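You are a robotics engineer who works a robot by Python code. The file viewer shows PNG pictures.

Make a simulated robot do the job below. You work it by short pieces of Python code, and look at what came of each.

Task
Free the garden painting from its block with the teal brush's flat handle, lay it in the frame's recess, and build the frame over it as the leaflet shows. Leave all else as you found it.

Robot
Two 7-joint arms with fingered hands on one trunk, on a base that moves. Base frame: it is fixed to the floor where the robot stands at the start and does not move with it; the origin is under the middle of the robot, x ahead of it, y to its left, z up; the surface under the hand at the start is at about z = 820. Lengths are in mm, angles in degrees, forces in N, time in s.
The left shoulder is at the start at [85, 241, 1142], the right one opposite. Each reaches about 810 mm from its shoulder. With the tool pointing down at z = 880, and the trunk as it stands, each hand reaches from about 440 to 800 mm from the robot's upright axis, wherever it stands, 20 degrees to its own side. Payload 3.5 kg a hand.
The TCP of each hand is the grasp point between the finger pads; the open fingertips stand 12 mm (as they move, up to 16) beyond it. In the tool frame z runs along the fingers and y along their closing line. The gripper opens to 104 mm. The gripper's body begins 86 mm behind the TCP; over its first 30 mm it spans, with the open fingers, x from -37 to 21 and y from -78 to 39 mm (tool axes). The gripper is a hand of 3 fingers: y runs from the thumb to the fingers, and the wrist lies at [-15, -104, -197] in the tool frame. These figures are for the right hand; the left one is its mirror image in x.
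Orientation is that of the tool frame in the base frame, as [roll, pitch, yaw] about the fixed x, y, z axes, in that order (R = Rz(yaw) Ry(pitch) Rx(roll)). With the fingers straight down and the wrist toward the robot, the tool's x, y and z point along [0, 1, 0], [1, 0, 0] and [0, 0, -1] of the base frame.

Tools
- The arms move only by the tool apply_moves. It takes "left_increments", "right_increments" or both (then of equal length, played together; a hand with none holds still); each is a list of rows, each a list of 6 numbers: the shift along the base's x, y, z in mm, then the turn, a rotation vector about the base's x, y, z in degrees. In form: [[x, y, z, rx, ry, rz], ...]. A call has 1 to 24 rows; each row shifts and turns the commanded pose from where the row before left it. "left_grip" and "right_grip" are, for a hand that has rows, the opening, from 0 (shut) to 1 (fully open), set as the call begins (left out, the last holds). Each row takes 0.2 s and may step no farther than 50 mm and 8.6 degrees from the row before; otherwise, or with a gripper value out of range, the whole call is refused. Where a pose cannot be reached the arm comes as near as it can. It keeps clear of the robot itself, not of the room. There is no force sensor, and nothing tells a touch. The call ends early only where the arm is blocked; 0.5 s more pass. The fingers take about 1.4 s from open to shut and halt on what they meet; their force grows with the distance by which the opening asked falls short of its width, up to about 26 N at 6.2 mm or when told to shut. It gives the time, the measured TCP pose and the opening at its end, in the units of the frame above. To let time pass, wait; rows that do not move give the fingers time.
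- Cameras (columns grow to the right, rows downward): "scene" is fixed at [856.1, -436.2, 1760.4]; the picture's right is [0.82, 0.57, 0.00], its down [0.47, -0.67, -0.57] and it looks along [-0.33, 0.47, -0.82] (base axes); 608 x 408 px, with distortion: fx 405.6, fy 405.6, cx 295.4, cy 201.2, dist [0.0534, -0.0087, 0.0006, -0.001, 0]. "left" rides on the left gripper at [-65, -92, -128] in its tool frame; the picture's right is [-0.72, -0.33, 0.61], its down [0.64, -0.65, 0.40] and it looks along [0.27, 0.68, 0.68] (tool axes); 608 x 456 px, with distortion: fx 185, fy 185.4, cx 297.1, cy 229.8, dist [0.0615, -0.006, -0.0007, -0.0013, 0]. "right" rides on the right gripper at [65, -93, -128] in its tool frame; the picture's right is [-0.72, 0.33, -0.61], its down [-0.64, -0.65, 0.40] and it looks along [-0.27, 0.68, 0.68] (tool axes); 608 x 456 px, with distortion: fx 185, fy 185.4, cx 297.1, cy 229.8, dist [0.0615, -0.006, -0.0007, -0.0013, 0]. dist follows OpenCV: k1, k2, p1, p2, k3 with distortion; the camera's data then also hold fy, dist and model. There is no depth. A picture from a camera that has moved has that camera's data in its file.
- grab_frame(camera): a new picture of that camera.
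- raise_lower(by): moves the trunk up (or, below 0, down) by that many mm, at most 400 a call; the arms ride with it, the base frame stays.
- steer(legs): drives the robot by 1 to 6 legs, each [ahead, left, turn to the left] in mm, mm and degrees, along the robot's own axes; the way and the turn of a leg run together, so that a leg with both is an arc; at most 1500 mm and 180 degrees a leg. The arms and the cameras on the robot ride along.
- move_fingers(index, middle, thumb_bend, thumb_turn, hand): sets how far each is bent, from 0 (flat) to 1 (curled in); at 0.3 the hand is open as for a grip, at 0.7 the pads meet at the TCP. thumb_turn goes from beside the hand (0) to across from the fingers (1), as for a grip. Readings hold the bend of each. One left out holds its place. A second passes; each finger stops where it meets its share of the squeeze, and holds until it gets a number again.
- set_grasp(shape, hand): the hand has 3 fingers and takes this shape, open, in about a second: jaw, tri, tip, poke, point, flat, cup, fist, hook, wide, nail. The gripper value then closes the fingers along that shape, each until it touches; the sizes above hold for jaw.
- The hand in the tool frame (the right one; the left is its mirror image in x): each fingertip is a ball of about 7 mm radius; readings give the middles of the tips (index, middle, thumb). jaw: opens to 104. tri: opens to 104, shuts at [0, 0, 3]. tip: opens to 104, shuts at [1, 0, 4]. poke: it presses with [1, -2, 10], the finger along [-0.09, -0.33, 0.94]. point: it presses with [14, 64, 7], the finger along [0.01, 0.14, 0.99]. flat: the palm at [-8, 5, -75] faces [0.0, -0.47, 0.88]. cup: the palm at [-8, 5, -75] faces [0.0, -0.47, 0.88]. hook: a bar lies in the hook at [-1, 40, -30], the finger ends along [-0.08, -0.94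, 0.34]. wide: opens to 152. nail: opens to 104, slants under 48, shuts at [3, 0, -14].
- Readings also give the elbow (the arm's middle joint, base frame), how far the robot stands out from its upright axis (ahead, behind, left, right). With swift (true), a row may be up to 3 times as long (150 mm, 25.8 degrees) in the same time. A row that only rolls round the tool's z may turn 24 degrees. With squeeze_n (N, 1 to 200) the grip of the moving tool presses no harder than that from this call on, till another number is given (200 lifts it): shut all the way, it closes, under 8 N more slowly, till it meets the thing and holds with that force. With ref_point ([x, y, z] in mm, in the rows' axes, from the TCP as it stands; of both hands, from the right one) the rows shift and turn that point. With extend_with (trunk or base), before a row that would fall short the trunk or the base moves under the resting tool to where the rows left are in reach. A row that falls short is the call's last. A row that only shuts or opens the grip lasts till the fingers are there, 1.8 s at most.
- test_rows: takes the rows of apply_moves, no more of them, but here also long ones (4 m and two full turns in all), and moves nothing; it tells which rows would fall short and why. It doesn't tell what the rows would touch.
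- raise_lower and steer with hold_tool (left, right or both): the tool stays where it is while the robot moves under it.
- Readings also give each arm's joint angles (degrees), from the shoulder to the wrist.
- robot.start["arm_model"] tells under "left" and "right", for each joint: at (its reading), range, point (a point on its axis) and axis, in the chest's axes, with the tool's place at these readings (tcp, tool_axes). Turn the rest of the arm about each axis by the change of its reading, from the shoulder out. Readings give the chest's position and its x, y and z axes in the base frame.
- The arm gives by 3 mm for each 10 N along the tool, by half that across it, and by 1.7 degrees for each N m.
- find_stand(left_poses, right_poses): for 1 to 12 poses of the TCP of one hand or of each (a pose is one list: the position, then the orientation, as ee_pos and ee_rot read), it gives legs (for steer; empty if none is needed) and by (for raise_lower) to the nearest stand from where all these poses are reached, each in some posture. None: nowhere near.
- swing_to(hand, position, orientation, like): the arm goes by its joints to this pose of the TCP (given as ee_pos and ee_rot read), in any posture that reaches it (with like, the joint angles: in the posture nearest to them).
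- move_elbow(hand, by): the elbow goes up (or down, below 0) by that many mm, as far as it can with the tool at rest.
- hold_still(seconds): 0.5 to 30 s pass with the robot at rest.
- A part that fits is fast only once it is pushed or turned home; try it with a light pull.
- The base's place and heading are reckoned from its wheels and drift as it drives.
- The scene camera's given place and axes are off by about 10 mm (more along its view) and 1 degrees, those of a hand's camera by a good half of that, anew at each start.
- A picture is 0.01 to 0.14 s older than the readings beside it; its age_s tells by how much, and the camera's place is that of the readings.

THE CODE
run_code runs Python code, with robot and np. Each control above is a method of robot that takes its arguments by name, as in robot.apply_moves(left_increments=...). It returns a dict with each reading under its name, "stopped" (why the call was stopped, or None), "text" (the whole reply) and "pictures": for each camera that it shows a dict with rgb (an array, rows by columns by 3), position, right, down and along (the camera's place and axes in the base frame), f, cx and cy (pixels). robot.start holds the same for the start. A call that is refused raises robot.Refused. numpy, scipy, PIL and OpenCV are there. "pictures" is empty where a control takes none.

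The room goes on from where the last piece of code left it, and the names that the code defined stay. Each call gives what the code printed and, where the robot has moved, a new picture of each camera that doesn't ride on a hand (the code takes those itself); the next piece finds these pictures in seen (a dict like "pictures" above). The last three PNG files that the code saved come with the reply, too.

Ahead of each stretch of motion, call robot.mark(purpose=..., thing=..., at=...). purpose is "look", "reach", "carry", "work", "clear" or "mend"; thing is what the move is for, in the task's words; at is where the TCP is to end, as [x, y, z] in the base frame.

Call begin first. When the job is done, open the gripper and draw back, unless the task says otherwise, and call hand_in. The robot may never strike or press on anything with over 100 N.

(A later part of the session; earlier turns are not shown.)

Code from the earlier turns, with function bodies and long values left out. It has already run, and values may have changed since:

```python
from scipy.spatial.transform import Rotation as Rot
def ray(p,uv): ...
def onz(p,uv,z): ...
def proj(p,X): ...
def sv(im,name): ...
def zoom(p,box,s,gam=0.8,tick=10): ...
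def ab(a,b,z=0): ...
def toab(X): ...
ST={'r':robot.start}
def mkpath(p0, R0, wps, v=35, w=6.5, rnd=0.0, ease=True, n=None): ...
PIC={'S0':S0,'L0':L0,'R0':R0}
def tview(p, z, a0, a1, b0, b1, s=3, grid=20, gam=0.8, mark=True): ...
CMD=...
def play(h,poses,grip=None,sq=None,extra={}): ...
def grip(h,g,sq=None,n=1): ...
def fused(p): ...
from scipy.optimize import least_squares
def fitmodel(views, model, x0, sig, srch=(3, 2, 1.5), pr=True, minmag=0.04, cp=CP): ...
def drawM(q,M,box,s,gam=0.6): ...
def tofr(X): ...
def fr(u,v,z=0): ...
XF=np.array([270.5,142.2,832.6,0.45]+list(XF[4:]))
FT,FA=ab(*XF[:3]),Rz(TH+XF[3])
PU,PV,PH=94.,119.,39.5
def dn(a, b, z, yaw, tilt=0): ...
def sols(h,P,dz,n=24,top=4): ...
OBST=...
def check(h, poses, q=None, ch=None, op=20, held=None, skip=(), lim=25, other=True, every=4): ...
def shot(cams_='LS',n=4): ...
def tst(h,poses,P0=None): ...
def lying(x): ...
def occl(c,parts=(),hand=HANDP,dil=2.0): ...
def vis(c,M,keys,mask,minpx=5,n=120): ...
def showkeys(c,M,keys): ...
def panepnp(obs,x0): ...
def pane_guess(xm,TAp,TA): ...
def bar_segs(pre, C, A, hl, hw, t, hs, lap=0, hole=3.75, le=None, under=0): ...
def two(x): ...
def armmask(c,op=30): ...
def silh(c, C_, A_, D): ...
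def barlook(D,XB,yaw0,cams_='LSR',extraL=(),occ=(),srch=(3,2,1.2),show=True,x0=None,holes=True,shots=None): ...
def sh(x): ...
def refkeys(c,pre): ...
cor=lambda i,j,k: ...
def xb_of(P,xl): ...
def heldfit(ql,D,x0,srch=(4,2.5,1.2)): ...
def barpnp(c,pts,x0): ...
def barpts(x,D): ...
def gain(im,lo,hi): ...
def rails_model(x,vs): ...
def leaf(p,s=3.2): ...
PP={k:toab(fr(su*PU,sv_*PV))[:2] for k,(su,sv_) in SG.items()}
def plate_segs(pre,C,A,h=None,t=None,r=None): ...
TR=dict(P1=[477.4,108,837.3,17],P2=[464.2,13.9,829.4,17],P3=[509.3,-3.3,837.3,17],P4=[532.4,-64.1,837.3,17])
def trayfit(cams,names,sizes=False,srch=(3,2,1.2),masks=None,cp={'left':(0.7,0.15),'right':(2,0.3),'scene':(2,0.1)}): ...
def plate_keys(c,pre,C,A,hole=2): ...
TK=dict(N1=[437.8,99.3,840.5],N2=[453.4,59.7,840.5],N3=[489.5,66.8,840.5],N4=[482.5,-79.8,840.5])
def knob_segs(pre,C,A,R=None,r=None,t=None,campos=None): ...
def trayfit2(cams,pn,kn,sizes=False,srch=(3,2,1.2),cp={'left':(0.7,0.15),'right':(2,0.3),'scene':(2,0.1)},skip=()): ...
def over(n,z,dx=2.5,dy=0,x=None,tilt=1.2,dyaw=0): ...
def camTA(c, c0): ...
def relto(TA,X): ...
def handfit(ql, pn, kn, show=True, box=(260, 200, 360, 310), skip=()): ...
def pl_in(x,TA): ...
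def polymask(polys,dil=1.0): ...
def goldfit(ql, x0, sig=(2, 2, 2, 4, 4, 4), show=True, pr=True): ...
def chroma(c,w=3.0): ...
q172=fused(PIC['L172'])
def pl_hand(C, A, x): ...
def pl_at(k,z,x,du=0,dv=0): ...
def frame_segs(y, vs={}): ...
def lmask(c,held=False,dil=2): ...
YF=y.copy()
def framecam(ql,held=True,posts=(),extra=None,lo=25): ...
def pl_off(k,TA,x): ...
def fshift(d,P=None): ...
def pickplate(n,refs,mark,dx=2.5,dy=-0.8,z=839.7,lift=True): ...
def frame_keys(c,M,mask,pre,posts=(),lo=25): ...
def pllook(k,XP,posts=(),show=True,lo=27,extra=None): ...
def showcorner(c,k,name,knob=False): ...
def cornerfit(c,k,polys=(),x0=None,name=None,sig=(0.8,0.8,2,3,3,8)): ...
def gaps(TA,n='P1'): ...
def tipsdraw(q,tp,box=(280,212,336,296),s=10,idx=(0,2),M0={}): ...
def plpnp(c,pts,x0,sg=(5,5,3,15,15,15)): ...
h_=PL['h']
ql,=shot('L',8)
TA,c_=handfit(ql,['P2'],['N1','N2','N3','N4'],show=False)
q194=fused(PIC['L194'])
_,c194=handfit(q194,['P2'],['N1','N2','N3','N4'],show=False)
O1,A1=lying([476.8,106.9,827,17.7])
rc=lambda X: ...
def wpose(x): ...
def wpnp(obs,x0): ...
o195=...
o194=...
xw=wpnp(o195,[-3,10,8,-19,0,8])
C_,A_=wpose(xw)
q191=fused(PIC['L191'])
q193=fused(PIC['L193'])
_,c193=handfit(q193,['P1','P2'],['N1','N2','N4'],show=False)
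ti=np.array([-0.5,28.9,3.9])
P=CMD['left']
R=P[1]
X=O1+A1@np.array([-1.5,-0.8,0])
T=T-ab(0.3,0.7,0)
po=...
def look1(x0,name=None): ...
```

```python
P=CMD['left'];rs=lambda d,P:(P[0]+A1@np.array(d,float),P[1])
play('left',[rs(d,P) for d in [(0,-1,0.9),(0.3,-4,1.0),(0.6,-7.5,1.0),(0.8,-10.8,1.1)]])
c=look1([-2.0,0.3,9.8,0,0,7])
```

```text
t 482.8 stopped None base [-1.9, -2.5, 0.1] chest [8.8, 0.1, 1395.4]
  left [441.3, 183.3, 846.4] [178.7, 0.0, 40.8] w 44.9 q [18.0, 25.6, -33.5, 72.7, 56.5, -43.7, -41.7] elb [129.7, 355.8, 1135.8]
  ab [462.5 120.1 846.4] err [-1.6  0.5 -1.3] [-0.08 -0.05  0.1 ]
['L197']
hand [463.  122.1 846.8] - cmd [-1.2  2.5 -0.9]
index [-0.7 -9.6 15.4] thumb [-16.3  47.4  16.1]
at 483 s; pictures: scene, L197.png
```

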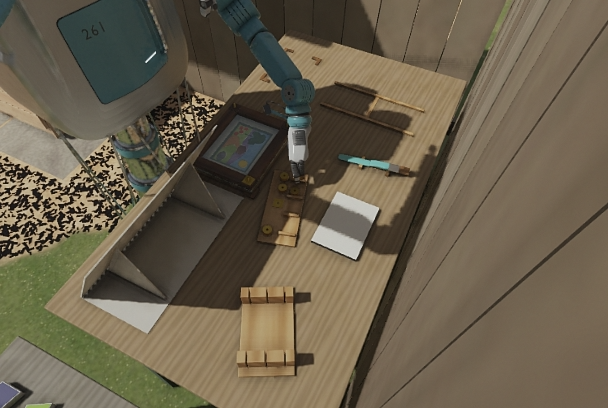

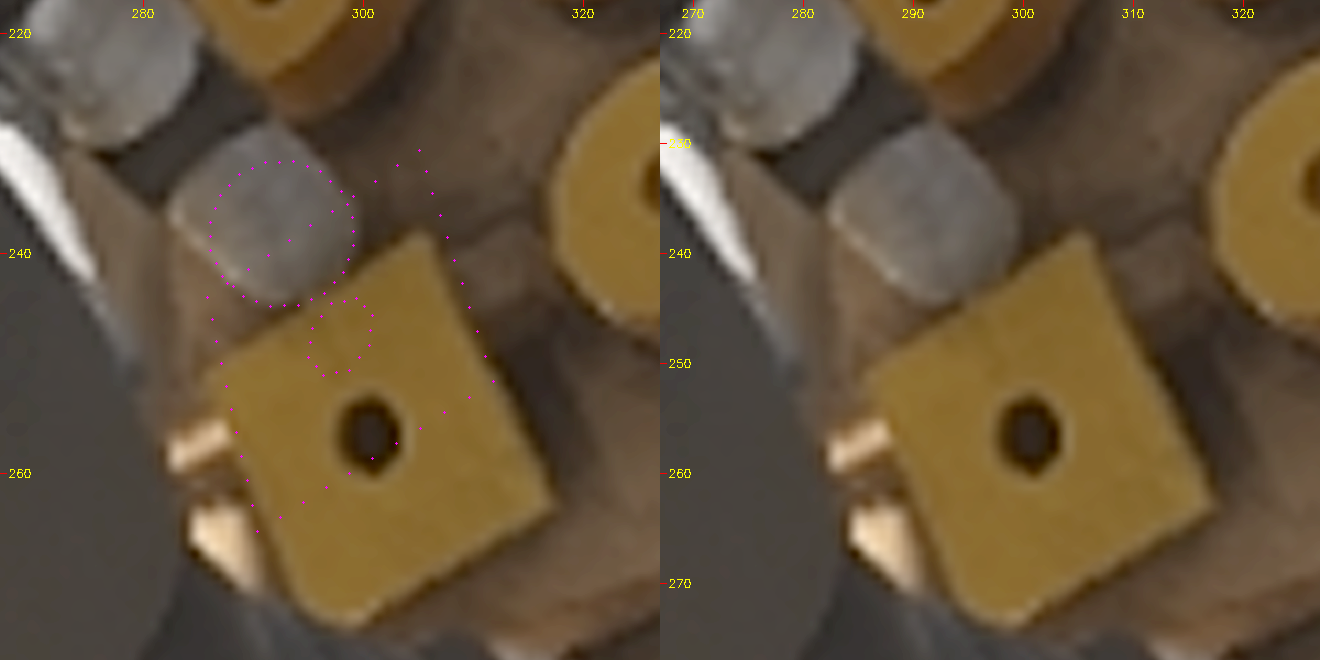

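```python
xw=wpnp([(c,(-h_,-h_,0),(305.4,237.8)),(c,(-h_,h_,0),(317.4,262.8)),(c,(h_,-h_,0),(285.4,251.2)),(c,(0,0,0),(300.6,256.4))],[-2.9,11,8,-19,0,7])
P=CMD['left'];Ph=over('P2',872,-3,0,tilt=0)
po=mkpath(*P,[(P[0]+np.array([0,0,20.]),P[1]),(Ph[0]+ab(0,20,2),Ph[1]),Ph],v=30,w=7,rnd=0.8);t=tst('left',po+[over('P2',832,-3,0,tilt=0),over('P2',818,-3,0,tilt=0)]);print(len(po),t)
robot.mark(purpose='reach',thing='flat-lying square corner plate',at=[float(x) for x in over('P2',835,-3,0,tilt=0)[0]])
play('left',po)
r=robot.set_grasp(shape='nail',hand='left');ST['r']=r;print(r['left_grip_width'],r['left_fingertips'],r['left_bend'])
Pn=over('P2',860,-3,0,tilt=0);po=mkpath(*CMD['left'],[Pn],v=2.4);print(len(po));play('left',po,grip=0.375,sq=12);print(ST['r']['left_fingertips'],ST['r']['left_bend'])
ql,=shot('L',8);TA,c_=handfit(ql,['P2'],['N1','N2','N3','N4'],show=False);c_['TA']=TA
sv(tipsdraw(c_,ST['r']['left_fingertips'],(230,190,370,330),7.5),'c80.png')
```

```text
pnp [-2.6, 10.6, 8.1, -20.6, 0.1, 5.6] [0.0, 0.0, 0.0, -0.1, 0.0, -0.1, -0.1, 0.2] sd [1.  1.1 1.6 2.8 2.3 1. ]
6 every row is in reach
t 484.3 stopped None base [-1.9, -2.5, 0.1] chest [8.7, 0.1, 1395.4]
  left [459.4, 79.4, 873.0] [-179.8, 0.0, 24.3] w 45.2 q [29.5, 14.8, -41.8, 65.3, 56.1, -52.1, -48.1] elb [190.5, 299.6, 1137.1]
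  ab [466.   14.7 873. ] err [-0.5  0.4  1. ] [ 0.19  0.06 -0.03]
95.2 [[0.4, 56.7, 2.3], [9.1, -4.9, -47.4], [-0.3, -58.6, 2.6]] [0.31, 0.93, 0.35, 0.98]
7
t 487.1 stopped None base [-1.9, -2.5, 0.1] chest [8.8, 0.1, 1395.4]
  left [460.6, 80.2, 860.5] [-179.9, 0.0, 24.3] w 40.2 q [29.7, 13.6, -41.7, 61.4, 57.4, -50.3, -51.1] elb [188.1, 289.7, 1139.9]
  ab [467.3  15.3 860.5] err [0.8 1.1 0.5] [ 0.1   0.03 -0.03]
[[-2.0, 26.1, -13.5], [9.1, -4.9, -47.4], [-0.7, -27.4, -15.4]] [0.66, 0.93, 0.43, 1.0]
['L198']
hand [465.9  17.1 860.2] - cmd [-0.5  2.8  0.2]
at 487 s; pictures: scene, c80.png
```

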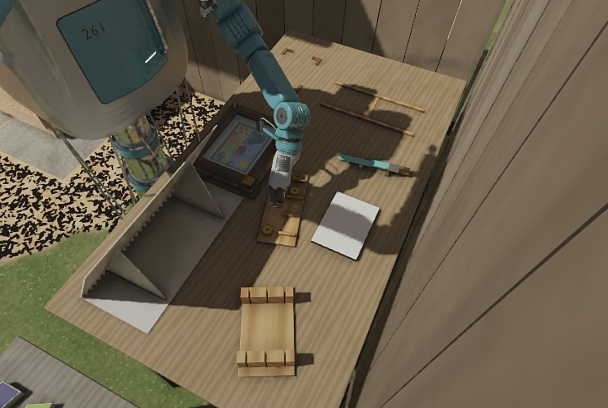

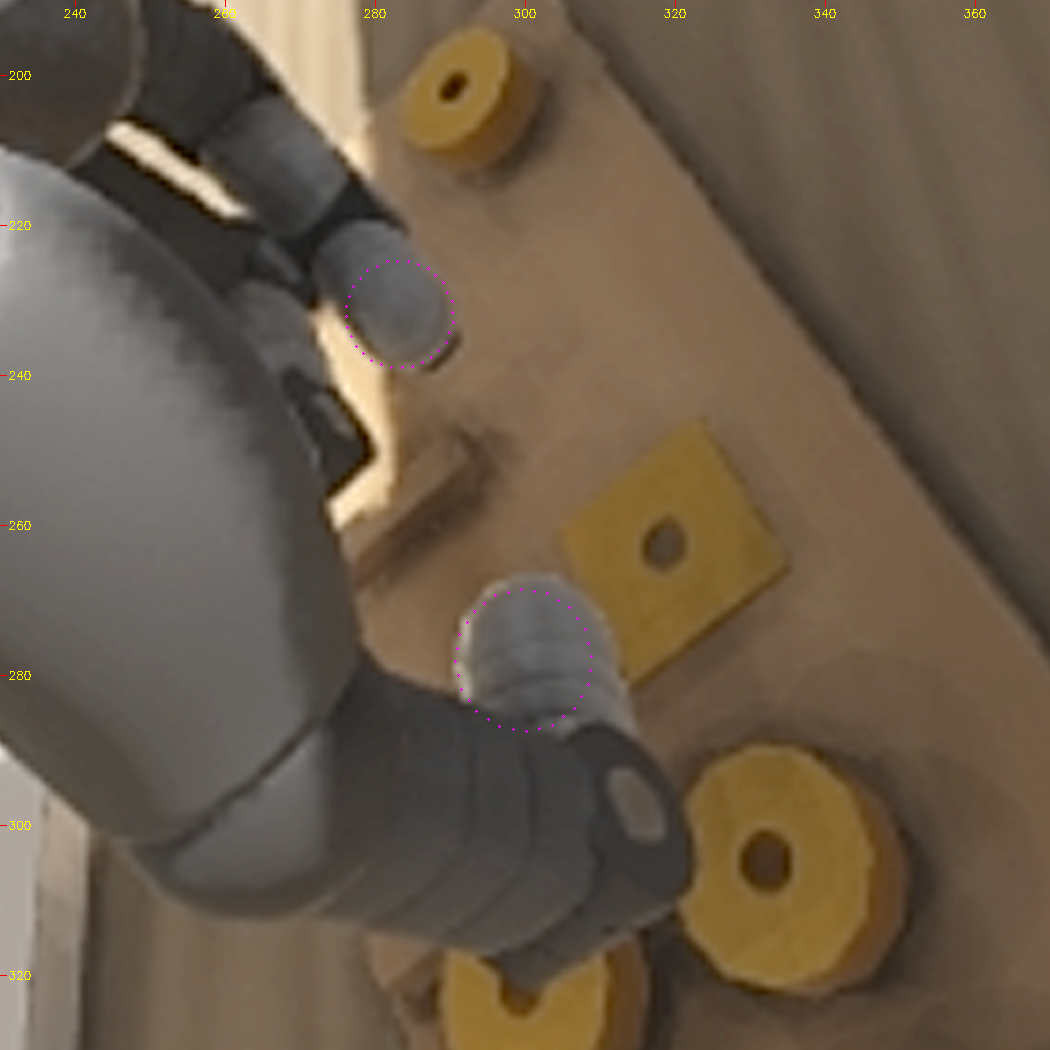

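```python
def onx(c,uv,x):
    T,A=c['TA'];o=A.T@(np.array(c['position'])-T);d=ray(c,np.array([uv],float))[0]@A;return o+d*(x-o[0])/d[0]
for x in (-7,-8.5,-10): print(x,'disc',np.round(onx(ql,(314.7,297.2),x),1),'jaw disc',np.round(onx(q172,(309.3,275.7),x),1))
for uv in [(322.3,304),(320,311),(311.5,275),(314.5,286),(307,268.5),(301,322),(312,316)]: print(uv,np.round(onx(ql,uv,-1),1),np.round(onx(ql,uv,-6),1))
print('index nail',np.round(onx(ql,(290,237.5),-2),1),'pad',np.round(onx(ql,(284,238.5),-2),1))
sv(gain(zoom(ql,(260,210,335,330),9,0.6),20,200),'c81.png')
s,=shot('S',12);u=proj(s,[ql['TA'][0]])[0];sv(gain(zoom(s,(int(u[0])-25,int(u[1])-40,int(u[0])+25,int(u[1])+15),14,0.6),0,200),'c82.png')
print({k:np.round((ab(*v)-lying(TR['P2'])[0])@lying(TR['P2'])[1],1).tolist() for k,v in TK.items()})
```

```text
-7 disc [ -7. -48. -18.] jaw disc [ -7.  -28.7 -11.5]
-8.5 disc [ -8.5 -49.5 -21.1] jaw disc [ -8.5 -30.7 -14.8]
-10 disc [-10.  -51.  -24.2] jaw disc [-10.  -32.7 -18.1]
(322.3, 304) [ -1.  -46.4   2. ] [ -6. -51.  -9.]
(320, 311) [ -1.  -52.9  -6.5] [ -6.  -56.9 -16.8]
(311.5, 275) [ -1.  -18.4   6.6] [ -6.  -25.3  -4.8]
(314.5, 286) [ -1.  -30.5   2.7] [ -6.  -36.4  -8.4]
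(307, 268.5) [ -1.  -12.2   3.7] [ -6.  -19.7  -7.5]
(301, 322) [ -1.  -62.6 -34.6] [ -6.  -65.8 -42.5]
(312, 316) [ -1.  -57.8 -20. ] [ -6.  -61.4 -29.2]
index nail [-2.  23.  -4.7] pad [ -2.   14.5 -17.4]
['S106']
{'N1': [-1.1, 89.2, 11.1], 'N2': [2.4, 47.1, 11.1], 'N3': [39.0, 43.6, 11.1], 'N4': [-8.6, -95.2, 10.9]}
at 487 s; pictures: c81.png, c82.png
```

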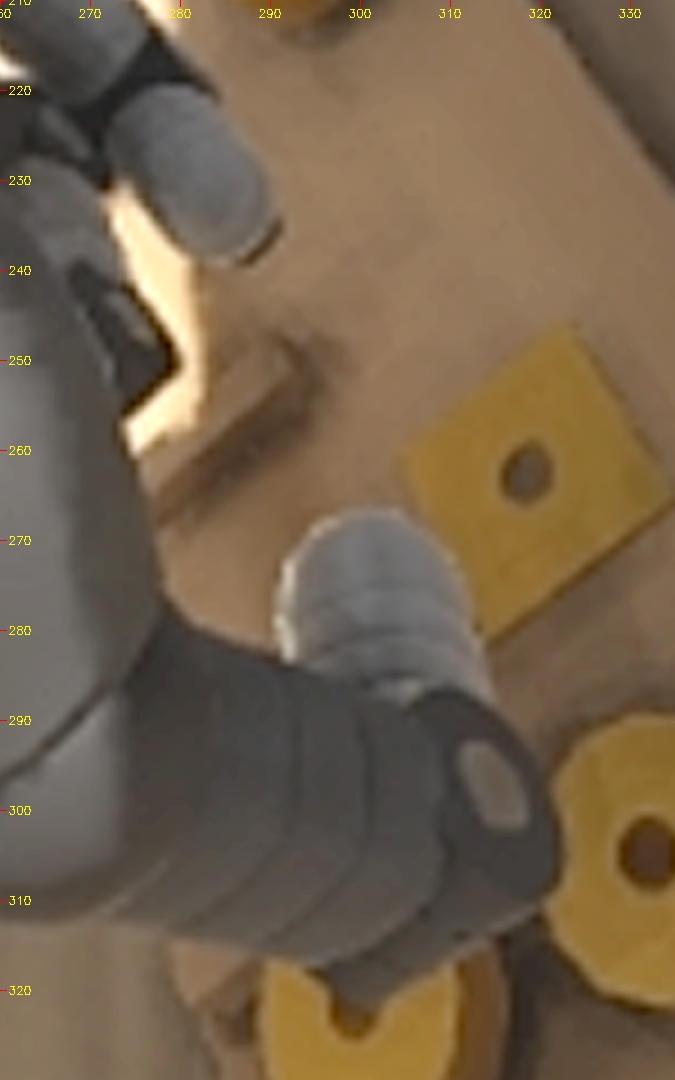

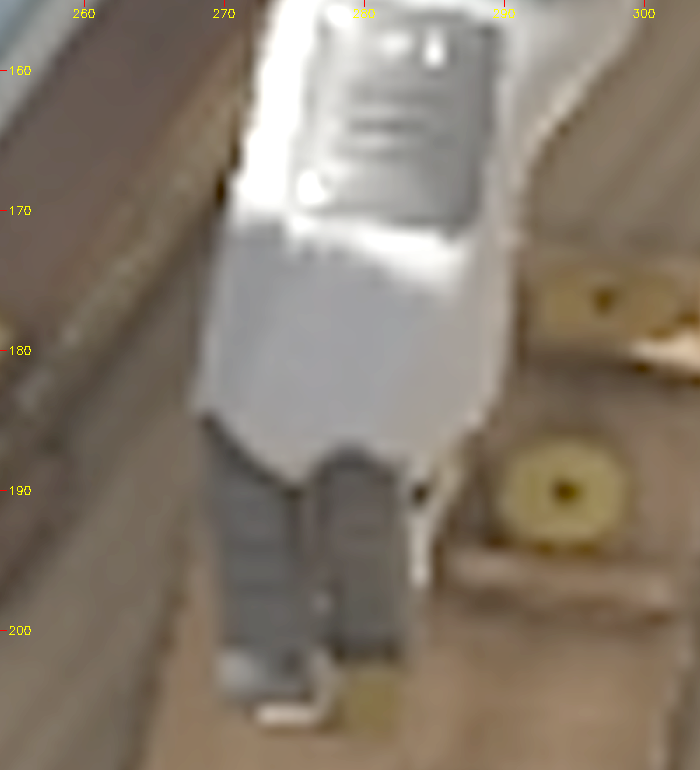

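```python
def overN(z,dyaw,dx=-1.5,dy=-0.6): return over('P2',z,dx,dy,tilt=0,dyaw=dyaw)
P=CMD['left']
for dyaw in (90,80):
    po=mkpath(*P,[overN(862,dyaw*0.5),overN(852,dyaw)],v=30,w=8,rnd=0.8);dn_=[overN(835,dyaw),overN(820,dyaw)]
    print(dyaw,len(po),tst('left',po+dn_));q=check('left',po+dn_,op=40,every=3,skip=('tray','table','frame'),lim=40)
    sols('left',dn_[-1],250,top=3)
for k in ('gusset1','gusset1b'): print(k,np.round(toab(OBST[k][0])),OBST[k][2])
print('FL yaw0');sols('left',dn(*PP['FL'],850,0),250,top=3)
```

```text
90 13 every row is in reach
   0 [466  14 860] [ 31  16 -47  63  58 -46 -43] 0.0
   3 [466  14 861] [ 31  21 -58  73  34 -39   4] 0.0
   6 [465  14 861] [ 30  20 -64  78   9 -48  47] 0.0
   9 [464  15 856] [ 35  16 -73  75   0 -62  79] 0.0
   12 [464  15 852] [ 40  11 -82  68   4 -73 100] 0.0
   14 [464  15 820] [ 39   7 -83  58   2 -66 102] 0.0
  clearances {'gusset1': (-4.3, 14, 'h18'), 'gusset1b': (10.5, 14, 'h17'), 'leaflet': (-4.1, 12, 'h17'), 'railF': (33.7, 14, 'h8'), 'railR': (34.2, 14, 'h8')}
    250 [44, 4, -96, 52, 13, -61, 107] m27 elb [ 253.  201. 1181.]
    250 [58, -2, -130, 51, 37, -54, 125] m16 elb [ 284.  171. 1226.]
    250 [19, -7, -34, 52, -31, -57, 73] m15 elb [ 161.  165. 1126.]
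80 12 every row is in reach
   0 [466  14 860] [ 31  16 -47  63  58 -46 -44] 0.0
   3 [465  14 861] [ 31  21 -59  73  35 -39   3] 0.0
   6 [465  14 860] [ 30  20 -64  77  10 -47  45] 0.0
   9 [464  15 854] [ 35  16 -73  75   0 -61  78] 0.0
   12 [464  15 835] [ 39  12 -83  67   2 -63  93] 0.0
   13 [464  15 820] [ 38  10 -83  62   1 -60  94] 0.0
  clearances {'gusset1b': (12.1, 9, 'h18'), 'leaflet': (2.7, 11, 'h17'), 'gusset1': (-18.3, 13, 'h18'), 'railF': (32.6, 13, 'h8'), 'railR': (33.0, 13, 'h8')}
    250 [47, 7, -104, 56, 15, -55, 105] m30 elb [ 265.  217. 1191.]
    250 [31, 6, -68, 56, -5, -57, 83] m29 elb [ 211.  219. 1145.]
    250 [18, -3, -36, 56, -25, -52, 63] m19 elb [ 159.  185. 1121.]
gusset1 [313. -65. 890.] [62.5 10.  70.5]
gusset1b [313. -65. 990.] [22.5 10.  30. ]
FL yaw0
    250 [-12, 41, -29, 101, -1, -46, 56] m42 elb [  50.  426. 1159.]
    250 [-18, 28, -13, 101, 2, -46, 35] m42 elb [  12.  380. 1130.]
    250 [44, 56, -110, 101, -9, -50, 114] m36 elb [ 203.  453. 1257.]
at 487 s; pictures: scene
```

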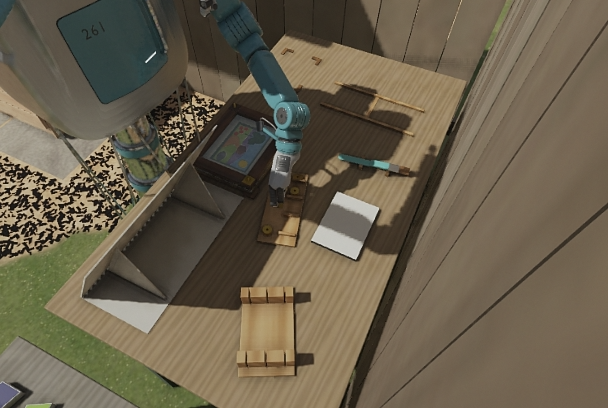

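```python
e=TA[0]-CMD['left'][0];print(np.round(toab(e),1))
def PN(z): p,R=overN(z,22,2.7,1.1);return p-ab(0.0,1.2,0),R
po=mkpath(*CMD['left'],[PN(845),PN(834)],v=12,w=6,rnd=0.6);print(len(po),tst('left',po+[PN(819)]));check('left',po+[PN(819)],op=40,every=0,skip=('tray','table'))
play('left',po)
O2,A2=lying([463.6,13.4,827,16.3]);r2=lambda X:(np.array(X)-O2)@A2
def look2(box=(250,190,370,330),s=7.5,refs=(['P2'],['N2','N4'])):
    ql,=shot('L',6);vs=polymask([NAILP],2);M={}
    for n in refs[0]: M.update(plate_segs(n,*lying(TR[n])))
    for n in refs[1]: M.update(knob_segs(n,ab(*TK[n]),np.eye(3)))
    K=sum([plate_keys(ql,n,None,None,1) for n in refs[0]],[])+[n+'o%d'%i for n in refs[1] for i in range(12)]+[n+'h%d'%i for n in refs[1] for i in range(8)]
    x,cs=fitmodel([(ql,vis(ql,M,K,vs,minpx=0.5),4,0.3)],lambda x:M,[0],[1],srch=(3,2,1.2),minmag=0.02,cp={'left':(1.5,0.25)},pr=False)
    c=dict(cs[0]);TA=c['TA']=camTA(cs[0],ql);tp=ST['r']['left_fingertips'];print('hand',np.round(toab(TA[0]),1),'- cmd',np.round(toab(TA[0]-CMD['left'][0]),1),tp)
    sv(tipsdraw(c,tp,box,s,M0={k:v for k,v in M.items() if k[2] not in 'Bb'}),ql['name']+'.png');return c
NAILP=[(0,170),(250,170),(265,200),(287,222),(293,236),(284,241),(281,250),(278,278),(290,282),(291,270),(301,265),(311,271),(315,287),(323,297),(323,310),(302,324),(270,313),(200,290),(0,456)]
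c=look2();TA=c['TA'];tp=ST['r']['left_fingertips']
print('index',np.round(r2(TA[0]+TA[1]@np.array(tp[0])),1),'thumb',np.round(r2(TA[0]+TA[1]@np.array(tp[2])),1),'N2 in tool',np.round(relto(TA,ab(*TK['N2'])),1),'plate in tool',np.round(relto(TA,ab(*TR['P2'][:3])),1))
```

```text
[-0.5  2.8  0.2]
7 every row is in reach
  clearances {}
t 489.0 stopped None base [-1.9, -2.5, 0.1] chest [8.8, 0.1, 1395.4]
  left [453.7, 77.3, 834.6] [180.0, -0.1, 46.4] w 40.7 q [21.2, 10.6, -37.7, 66.0, 33.7, -41.4, -21.5] elb [153.4, 280.5, 1122.3]
  ab [460.   13.4 834.6] err [-0.7  2.   0.6] [ 0.06 -0.08  0.07]
['L199']
hand [459.4  14.5 833.9] - cmd [-1.4  3.  -0.1] [[-2.3, 27.9, -13.7], [9.1, -4.9, -47.4], [-0.9, -28.0, -15.0]]
index [  4.7 -24.5  20.6] thumb [-15.3  27.7  21.9] N2 in tool [ 22.8 -39.2  -6.2] plate in tool [2.6 3.4 4.9]
at 489 s; pictures: scene, L199.png
```

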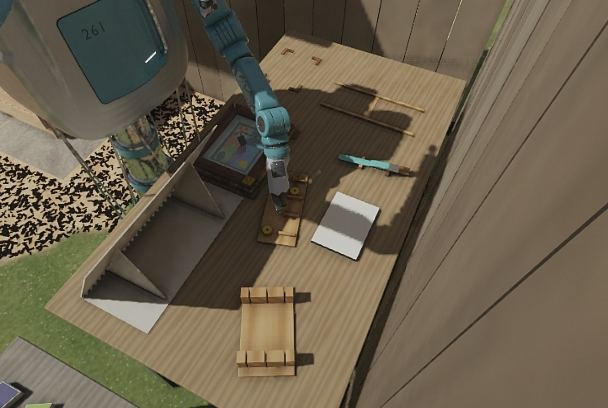

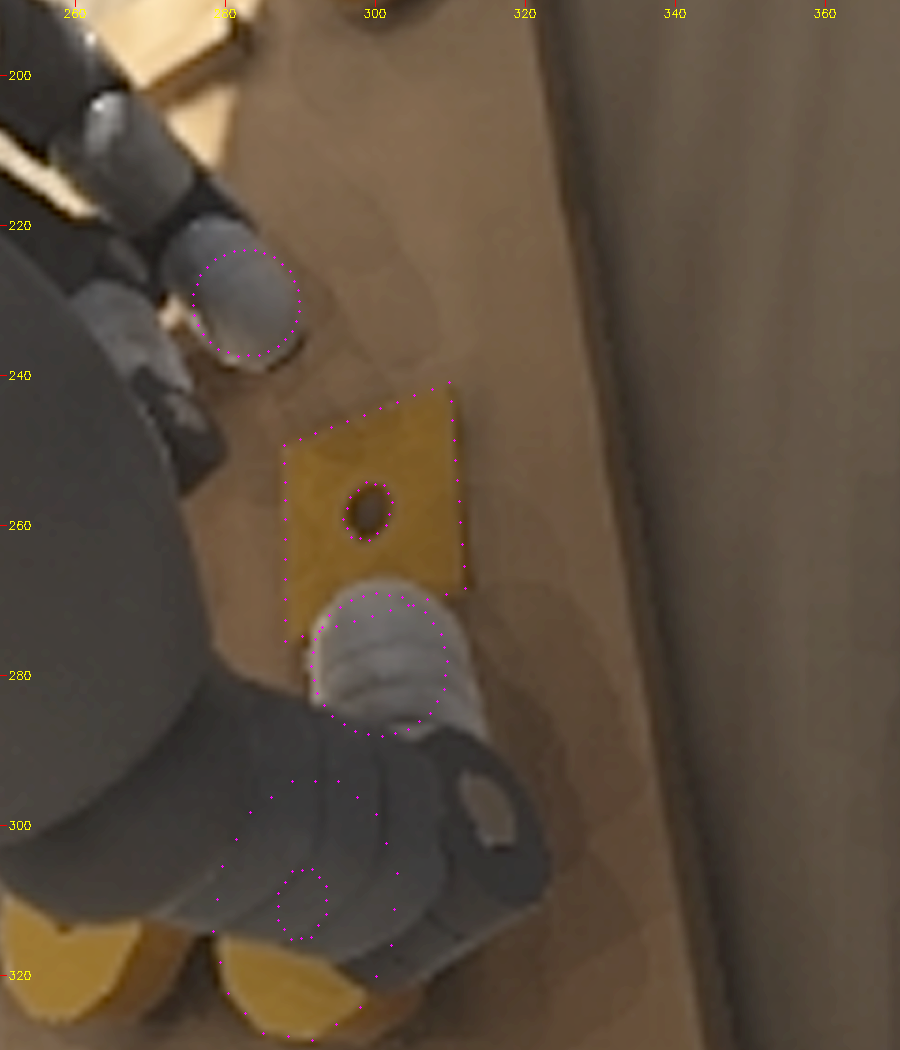

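```python
P=CMD['left'];Pn=(P[0]+P[1][:,1]*2.2,P[1]);dz=820.8-P[0][2]
play('left',[(Pn[0]+[0,0,dz*f],P[1]) for f in (0.15,0.5,0.8,1.0)])
c=look2(refs=(['P2'],['N4']));TA=c['TA'];tp=ST['r']['left_fingertips']
print('index',np.round(r2(TA[0]+TA[1]@np.array(tp[0])),1),'thumb',np.round(r2(TA[0]+TA[1]@np.array(tp[2])),1),'plate in tool',np.round(relto(TA,ab(*TR['P2'][:3])),1))
```

```text
t 490.1 stopped None base [-1.9, -2.5, 0.1] chest [8.9, 0.0, 1395.4]
  left [456.0, 74.0, 821.6] [180.0, -0.1, 46.4] w 40.7 q [22.2, 9.3, -38.2, 61.4, 35.1, -38.6, -23.6] elb [158.1, 269.3, 1121.8]
  ab [461.9   9.8 821.6] err [-0.3  0.1  0.8] [ 0.06 -0.08  0.07]
['L200']
hand [461.5  12.  821.4] - cmd [-0.7  2.3  0.6] [[-2.4, 26.0, -13.7], [9.1, -4.9, -47.4], [-0.9, -28.0, -15.0]]
index [  5.2 -25.8   8.1] thumb [-13.9  24.8   9.4] plate in tool [ 2.6  0.2 -7.6]
at 490 s; pictures: scene, L200.png
```

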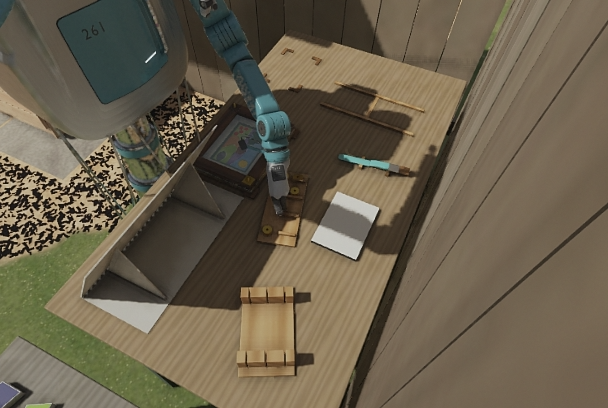

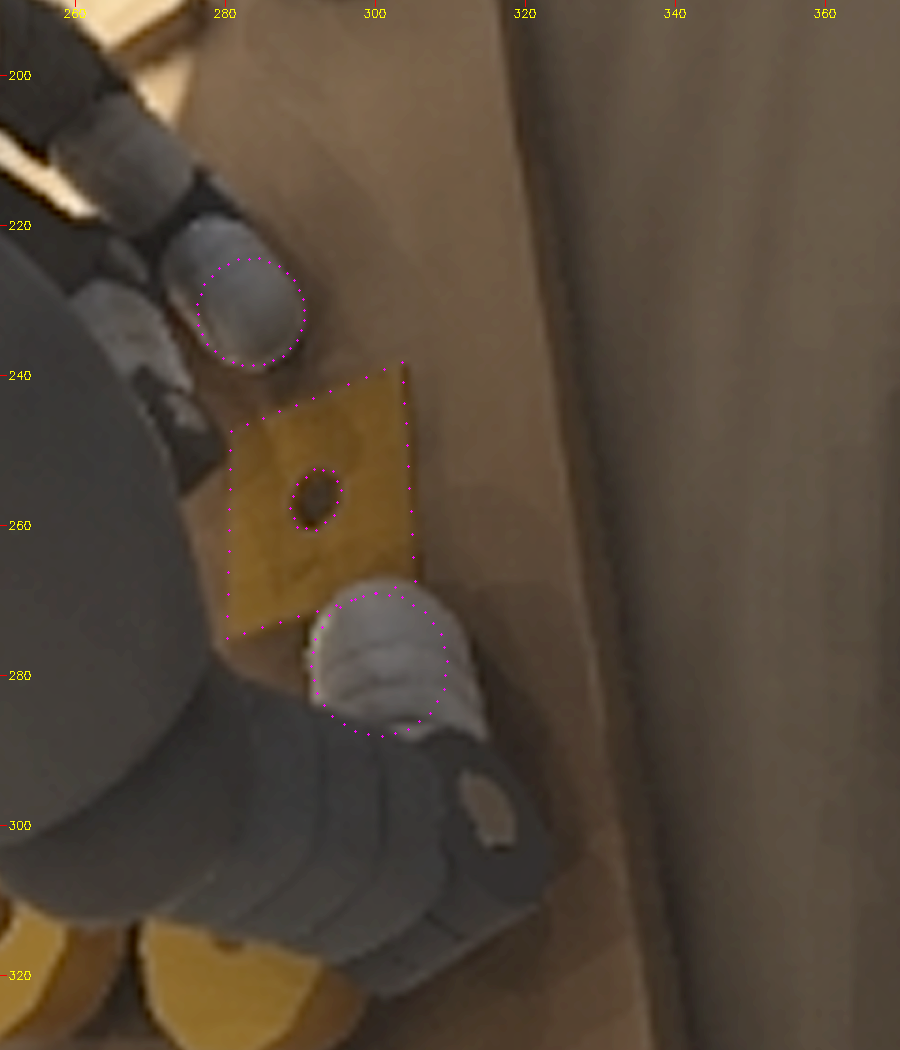

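```python
P=CMD['left'];play('left',[(P[0]+[0,0,-2.0],P[1])])
c=look2(refs=(['P2'],['N4']));TA=c['TA'];tp=ST['r']['left_fingertips']
print('index',np.round(r2(TA[0]+TA[1]@np.array(tp[0])),1),'thumb',np.round(r2(TA[0]+TA[1]@np.array(tp[2])),1),'plate in tool',np.round(relto(TA,ab(*TR['P2'][:3])),1))
```

```text
t 490.7 stopped None base [-1.9, -2.5, 0.1] chest [8.4, -0.1, 1395.5]
  left [456.1, 73.8, 821.3] [179.8, -0.1, 46.4] w 40.1 q [22.3, 9.3, -38.2, 61.1, 35.4, -38.2, -24.0] elb [158.1, 269.3, 1121.8]
  ab [461.9   9.6 821.3] err [-0.2 -0.1  2.5] [-0.09 -0.2   0.07]
['L201']
hand [461.4  11.7 821. ] - cmd [-0.7  2.   2.2] [[-0.5, 26.5, -13.8], [9.1, -4.9, -47.4], [-0.9, -28.0, -15.0]]
index [  7.  -25.7   7.9] thumb [-14.1  24.6   8.9] plate in tool [ 2.8  0.  -8. ]
at 491 s; pictures: scene, L201.png
```

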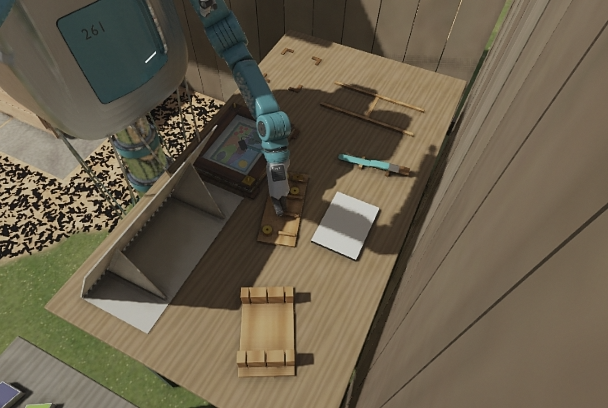

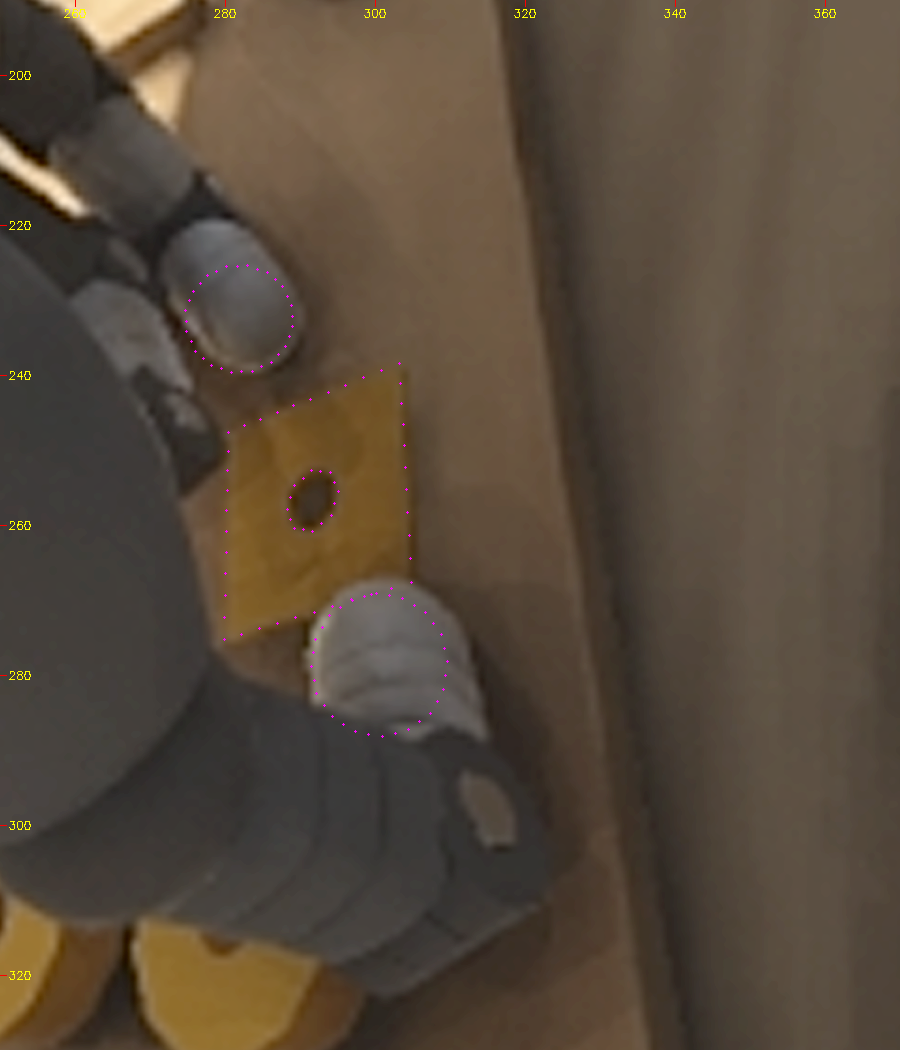

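```python
grip('left',0.0,5)
c=look2(box=(255,210,330,300),s=11,refs=([],['N4']))
```

```text
t 491.9 stopped None base [-1.9, -2.5, 0.1] chest [8.3, 0.0, 1395.5]
  left [456.5, 73.7, 822.0] [179.8, -0.1, 46.4] w 23.1 q [22.3, 9.3, -38.2, 61.2, 35.3, -38.4, -23.8] elb [158.1, 269.3, 1121.8]
  ab [462.3   9.5 822. ] err [ 0.2 -0.2  3.2] [-0.09 -0.2   0.07]
  tips [[-2.0, 17.5, -12.5], [9.1, -4.9, -47.4], [-1.6, -20.8, -13.2]] bend [0.72, 0.93, 0.5, 1.0]
['L202']
hand [462.2  11.4 821.7] - cmd [0.  1.7 2.9] [[-2.0, 17.5, -12.5], [9.1, -4.9, -47.4], [-1.6, -20.8, -13.2]]
at 492 s; pictures: scene, L202.png
```

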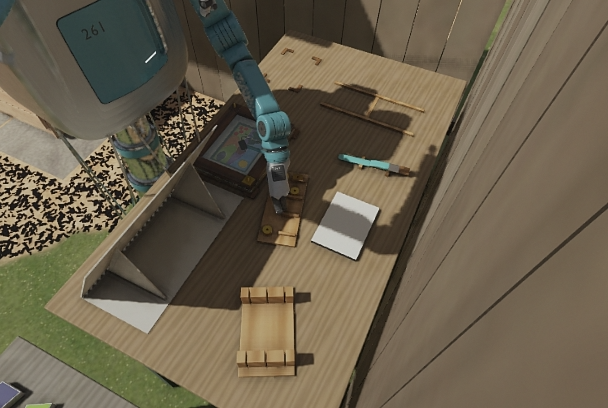

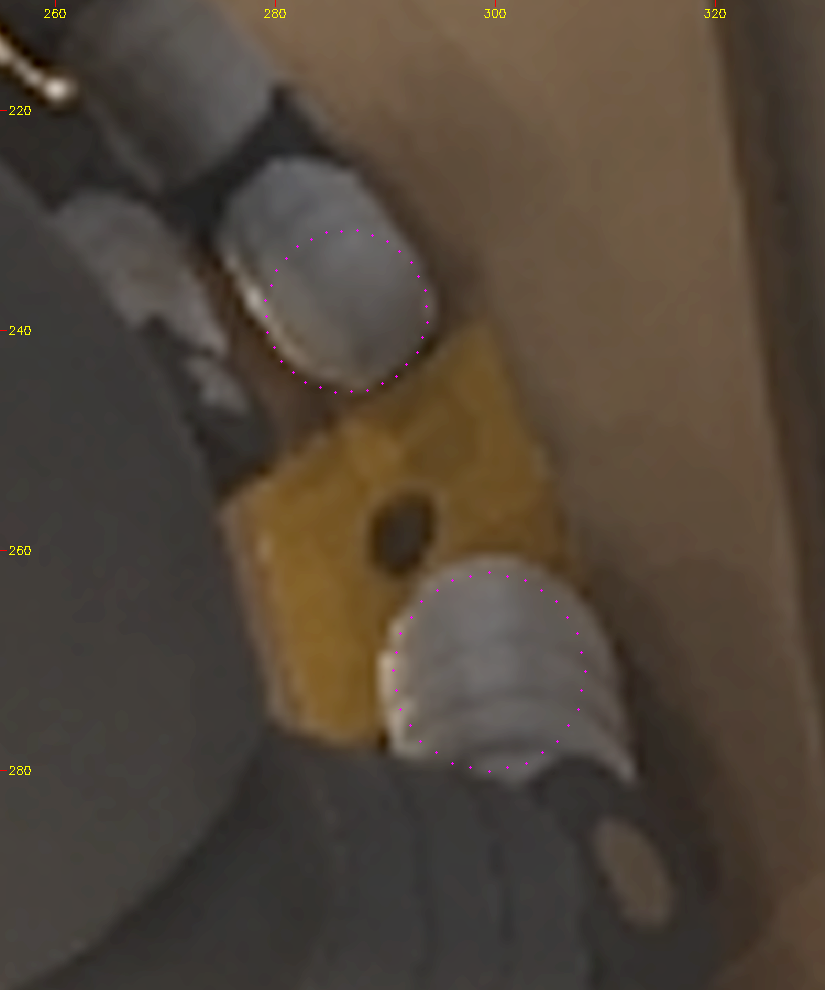

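```python
robot.mark(purpose='carry',thing='third square corner plate',at=[float(x) for x in fr(-PU,PV,20)])
P=CMD['left'];play('left',[(P[0]+[0,0,z],P[1]) for z in (7,15,23,31)]);print(ST['r']['left_fingertips'])
ql,=shot('L',8);sv(gain(zoom(ql,(255,210,345,320),9,0.6),20,200),'c83.png')
```

```text
t 493.1 stopped None base [-1.9, -2.5, 0.1] chest [8.8, 0.1, 1395.4]
  left [456.3, 76.7, 851.0] [-179.9, -0.2, 46.5] w 23.1 q [21.3, 11.4, -37.3, 69.9, 32.6, -44.7, -19.4] elb [154.3, 282.9, 1123.5]
  ab [462.5  12.4 851. ] err [0.4 2.8 1.2] [ 0.2  -0.09  0.17]
[[-2.8, 17.5, -13.8], [8.4, -4.4, -56.6], [-2.4, -19.8, -14.5]]
['L203']
at 493 s; pictures: scene, c83.png
```

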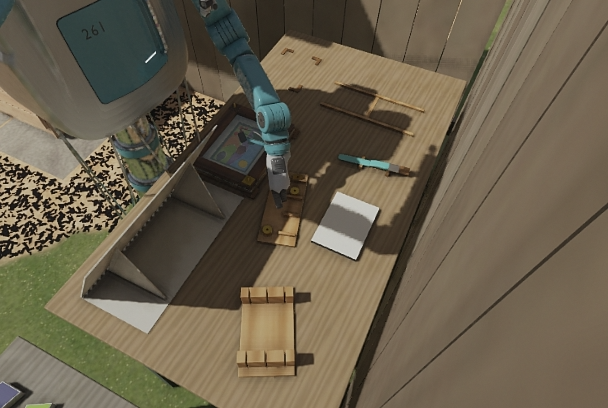

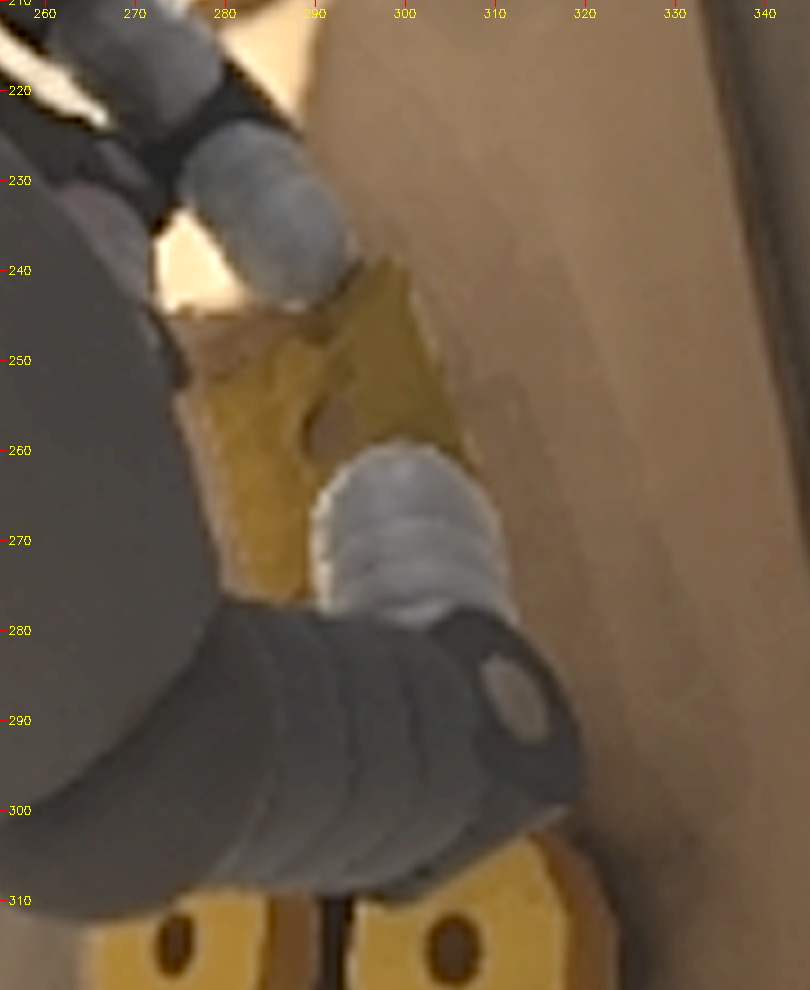

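```python
def platefit(ql,x0,mask,sig=(2,2,0.7,3,3,3),name=None,srch=(2.5,1.5,1.0),pr=True):
    f=lambda x:plate_segs('p',*pl_in(x,ql['TA']))
    K=vis(ql,f(x0),[('pT'+e,0.06,0.94) for e in 'NFRL'],mask,minpx=2)+vis(ql,f(x0),['ph%d'%i for i in range(8)],mask,minpx=0.5)*2
    x,cs=fitmodel([(ql,K,2,0.3)],f,x0,sig,srch=srch,minmag=0.015,cp={'left':(0.01,0.005)},pr=pr)
    if name:
        u=proj(ql,[pl_in(x,ql['TA'])[0]])[0];b=(int(u[0])-26,int(u[1])-28,int(u[0])+26,int(u[1])+28)
        sv(np.hstack([gain(drawM(ql,{k:v for k,v in f(x).items() if k[1]!='B'},b,12,0.6),20,210),gain(zoom(ql,b,12,0.6),20,210)]),name)
    return x
NAILH=[(0,170),(250,170),(265,200),(289,224),(295.5,238),(289,245),(281,244),(273,236),(276,252),(279.5,276),(289.5,277),(289.5,267),(294,260.5),(301,258),(308,262),(312,278),(320,290),(320,300),(300,311),(265,313),(200,290),(0,456)]
NM=polymask([NAILH],1)
q202=fused(PIC['L202']);xa=platefit(q202,[2.5,-1.5,-7.6,0,0,0],NM,sig=(2,2,0.5,2,2,4))
XP=platefit(ql,xa,NM,sig=(1.5,1.5,0.7,3,3,3),name='c84.png')
Pe=pl_at('NL',884,XP);P=CMD['left'];print(np.round(toab(Pe[0]),1))
wps=[(P[0]+ab(-10,15,32),P[1]),dn(330,150,897,-75),(Pe[0]+ab(22,-12,14),Pe[1]),Pe]
po=mkpath(*P,wps,v=32,w=7,rnd=1.0);print(len(po),tst('left',po+[pl_at('NL',861,XP)]))
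check('left',po+[pl_at('NL',861,XP)],op=26,every=3,skip=('tray','table','frame'))
```

```text
x [3.88, -1.26, -7.66, 0.32, 1.26, 3.62]
sd [0.27, 0.45, 0.47, 1.31, 1.02, 1.22]
    left [-0.0, -0.0, -0.0, -0.0, 0.0, -0.0] [-0.05, -0.17, 0.17, -0.17, 0.32, 0.11, 0.03, -0.02, 0.19, -0.01, 0.18, 0.32, 0.11, 0.03, -0.02, 0.19, -0.01, 0.18]
x [3.78, -0.36, -7.73, 2.13, 0.45, 3.44]
sd [0.35, 0.56, 0.62, 1.73, 1.27, 1.5]
    left [-0.0, 0.0, -0.0, 0.0, 0.0, 0.0] [-0.02, -0.09, 0.33, 0.22, 0.24, 0.08, 0.11, 0.42, 0.12, -0.2, 0.17, 0.24, 0.08, 0.11, 0.42, 0.12, -0.2, 0.17]
[171.8 259.6 876.3]
15 every row is in reach
   0 [458  15 862] [ 22  16 -42  74  34 -45 -14] 0.0
   3 [409  69 887] [ 25  36 -59  93  45 -41  -7] 0.0
   6 [346 133 895] [ 25  53 -67 104  58 -33 -21] 0.0
   9 [275 189 894] [ 15  65 -66 111  69 -25 -40] 0.0
   12 [202 241 889] [  6  75 -69 114  91 -15 -69] 0.001
   15 [172 260 853] [ -7  72 -60 107 108 -15 -94] 0.0
  clearances {'railF': (22.8, 4, 'h2'), 'railL': (-3.5, 15, 'h2'), 'postNL': (5.1, 13, 'h2'), 'railN': (-14.0, 15, 'h1')}
at 493 s; pictures: scene, c84.png
```

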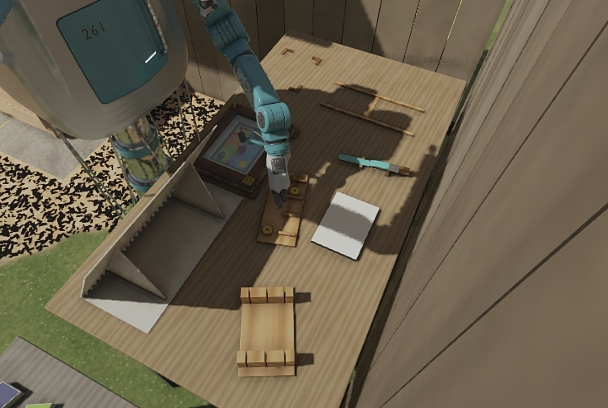

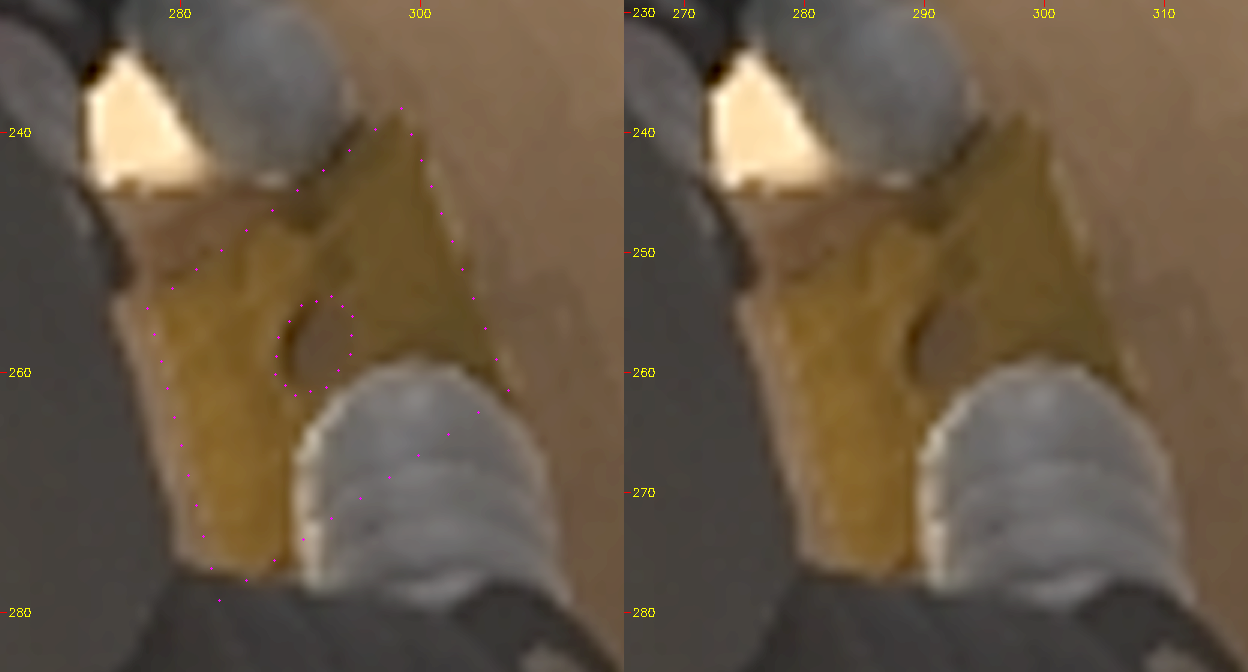

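```python
play('left',po);print(ST['r']['left_fingertips'])
NHELD=[(274,252),(298,234),(311,262),(284,282)]
def framecam(ql,held=True,posts=(),extra=None,lo=27,mask=None):
    vs={'A':ql};M=frame_segs(YF,vs);m=lmask(ql,held) if mask is None else mask
    if extra is not None: m=m|extra
    K=frame_keys(ql,M,m,'A',posts,lo)
    x,cs=fitmodel([(ql,K,4,0.3)],lambda y:M,[0],[1],srch=(3,1.5,1.0),minmag=0.02,cp={'left':(1.5,0.2)},pr=False)
    TA=camTA(cs[0],ql);c=dict(cs[0]);c['TA']=TA;c['K']=K;c['M']=M;print('hand',np.round(tofr(TA[0])+[0,0,XF[2]],1),'- cmd',np.round(FA.T@(TA[0]-CMD['left'][0]),1),'- reading',np.round(FA.T@(TA[0]-ql['TA'][0]),1));return c
def nlook(k,XP,posts=(),extra=None):
    ql,=shot('L',6);c=framecam(ql,posts=posts,extra=extra,mask=polymask([NAILH,NHELD],2.5)|occl(ql,[],dil=0.5));x=platefit(ql,XP,NM,sig=(1,1,0.4,2,2,2),pr=False);print('in hand',np.round(x,1),ST['r']['left_fingertips']);o,r=pl_off(k,c['TA'],x);ST['c']=c
    M={**plate_segs('p',*pl_in(x,c['TA'])),**{q:v for q,v in c['M'].items() if q[:3] in('A'+k,'t'+k)}};b=(272,235,317,280)
    a=np.vstack([gain(drawM(c,{q:v for q,v in M.items() if q[1]!='B'},b,10,0.6),20,210),gain(zoom(c,b,10,0.6),20,210)])
    w=gain(drawM(c,showkeys(c,c['M'],c['K']),(130,66,490,426),2.5,0.6),20,220)
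    sv(np.hstack([a,w]),ql['name']+'.png');return o,x
o,x=nlook('NL',XP)
```

```text
t 496.5 stopped None base [-1.9, -2.5, 0.1] chest [8.8, 0.1, 1395.2]
  left [133.2, 279.2, 876.8] [178.0, 0.6, 12.0] w 23.1 q [-30.3, 68.6, -31.3, 112.2, 91.8, -23.6, -81.8] elb [-17.2, 516.8, 1278.1]
  ab [170.8 257.9 876.8] err [-1.  -1.6  0.5] [0.1  0.09 0.12]
[[-2.8, 17.5, -13.8], [8.4, -4.4, -56.6], [-2.4, -19.8, -14.5]]
['L204']
hand [-98.6 116.8 876.8] - cmd [-0.8 -1.3  0.5] - reading [-0.1 -0.1 -0.5]
in hand [ 2.9 -0.7 -7.6  1.  -1.6  3.5] [[-2.8, 17.5, -13.8], [8.4, -4.4, -56.6], [-2.4, -19.8, -14.5]]
hole - post (u,v,gap) [-1.7 -1.1 10.1] turn [-1.   2.1  0.1]
at 497 s; pictures: scene, L204.png
```

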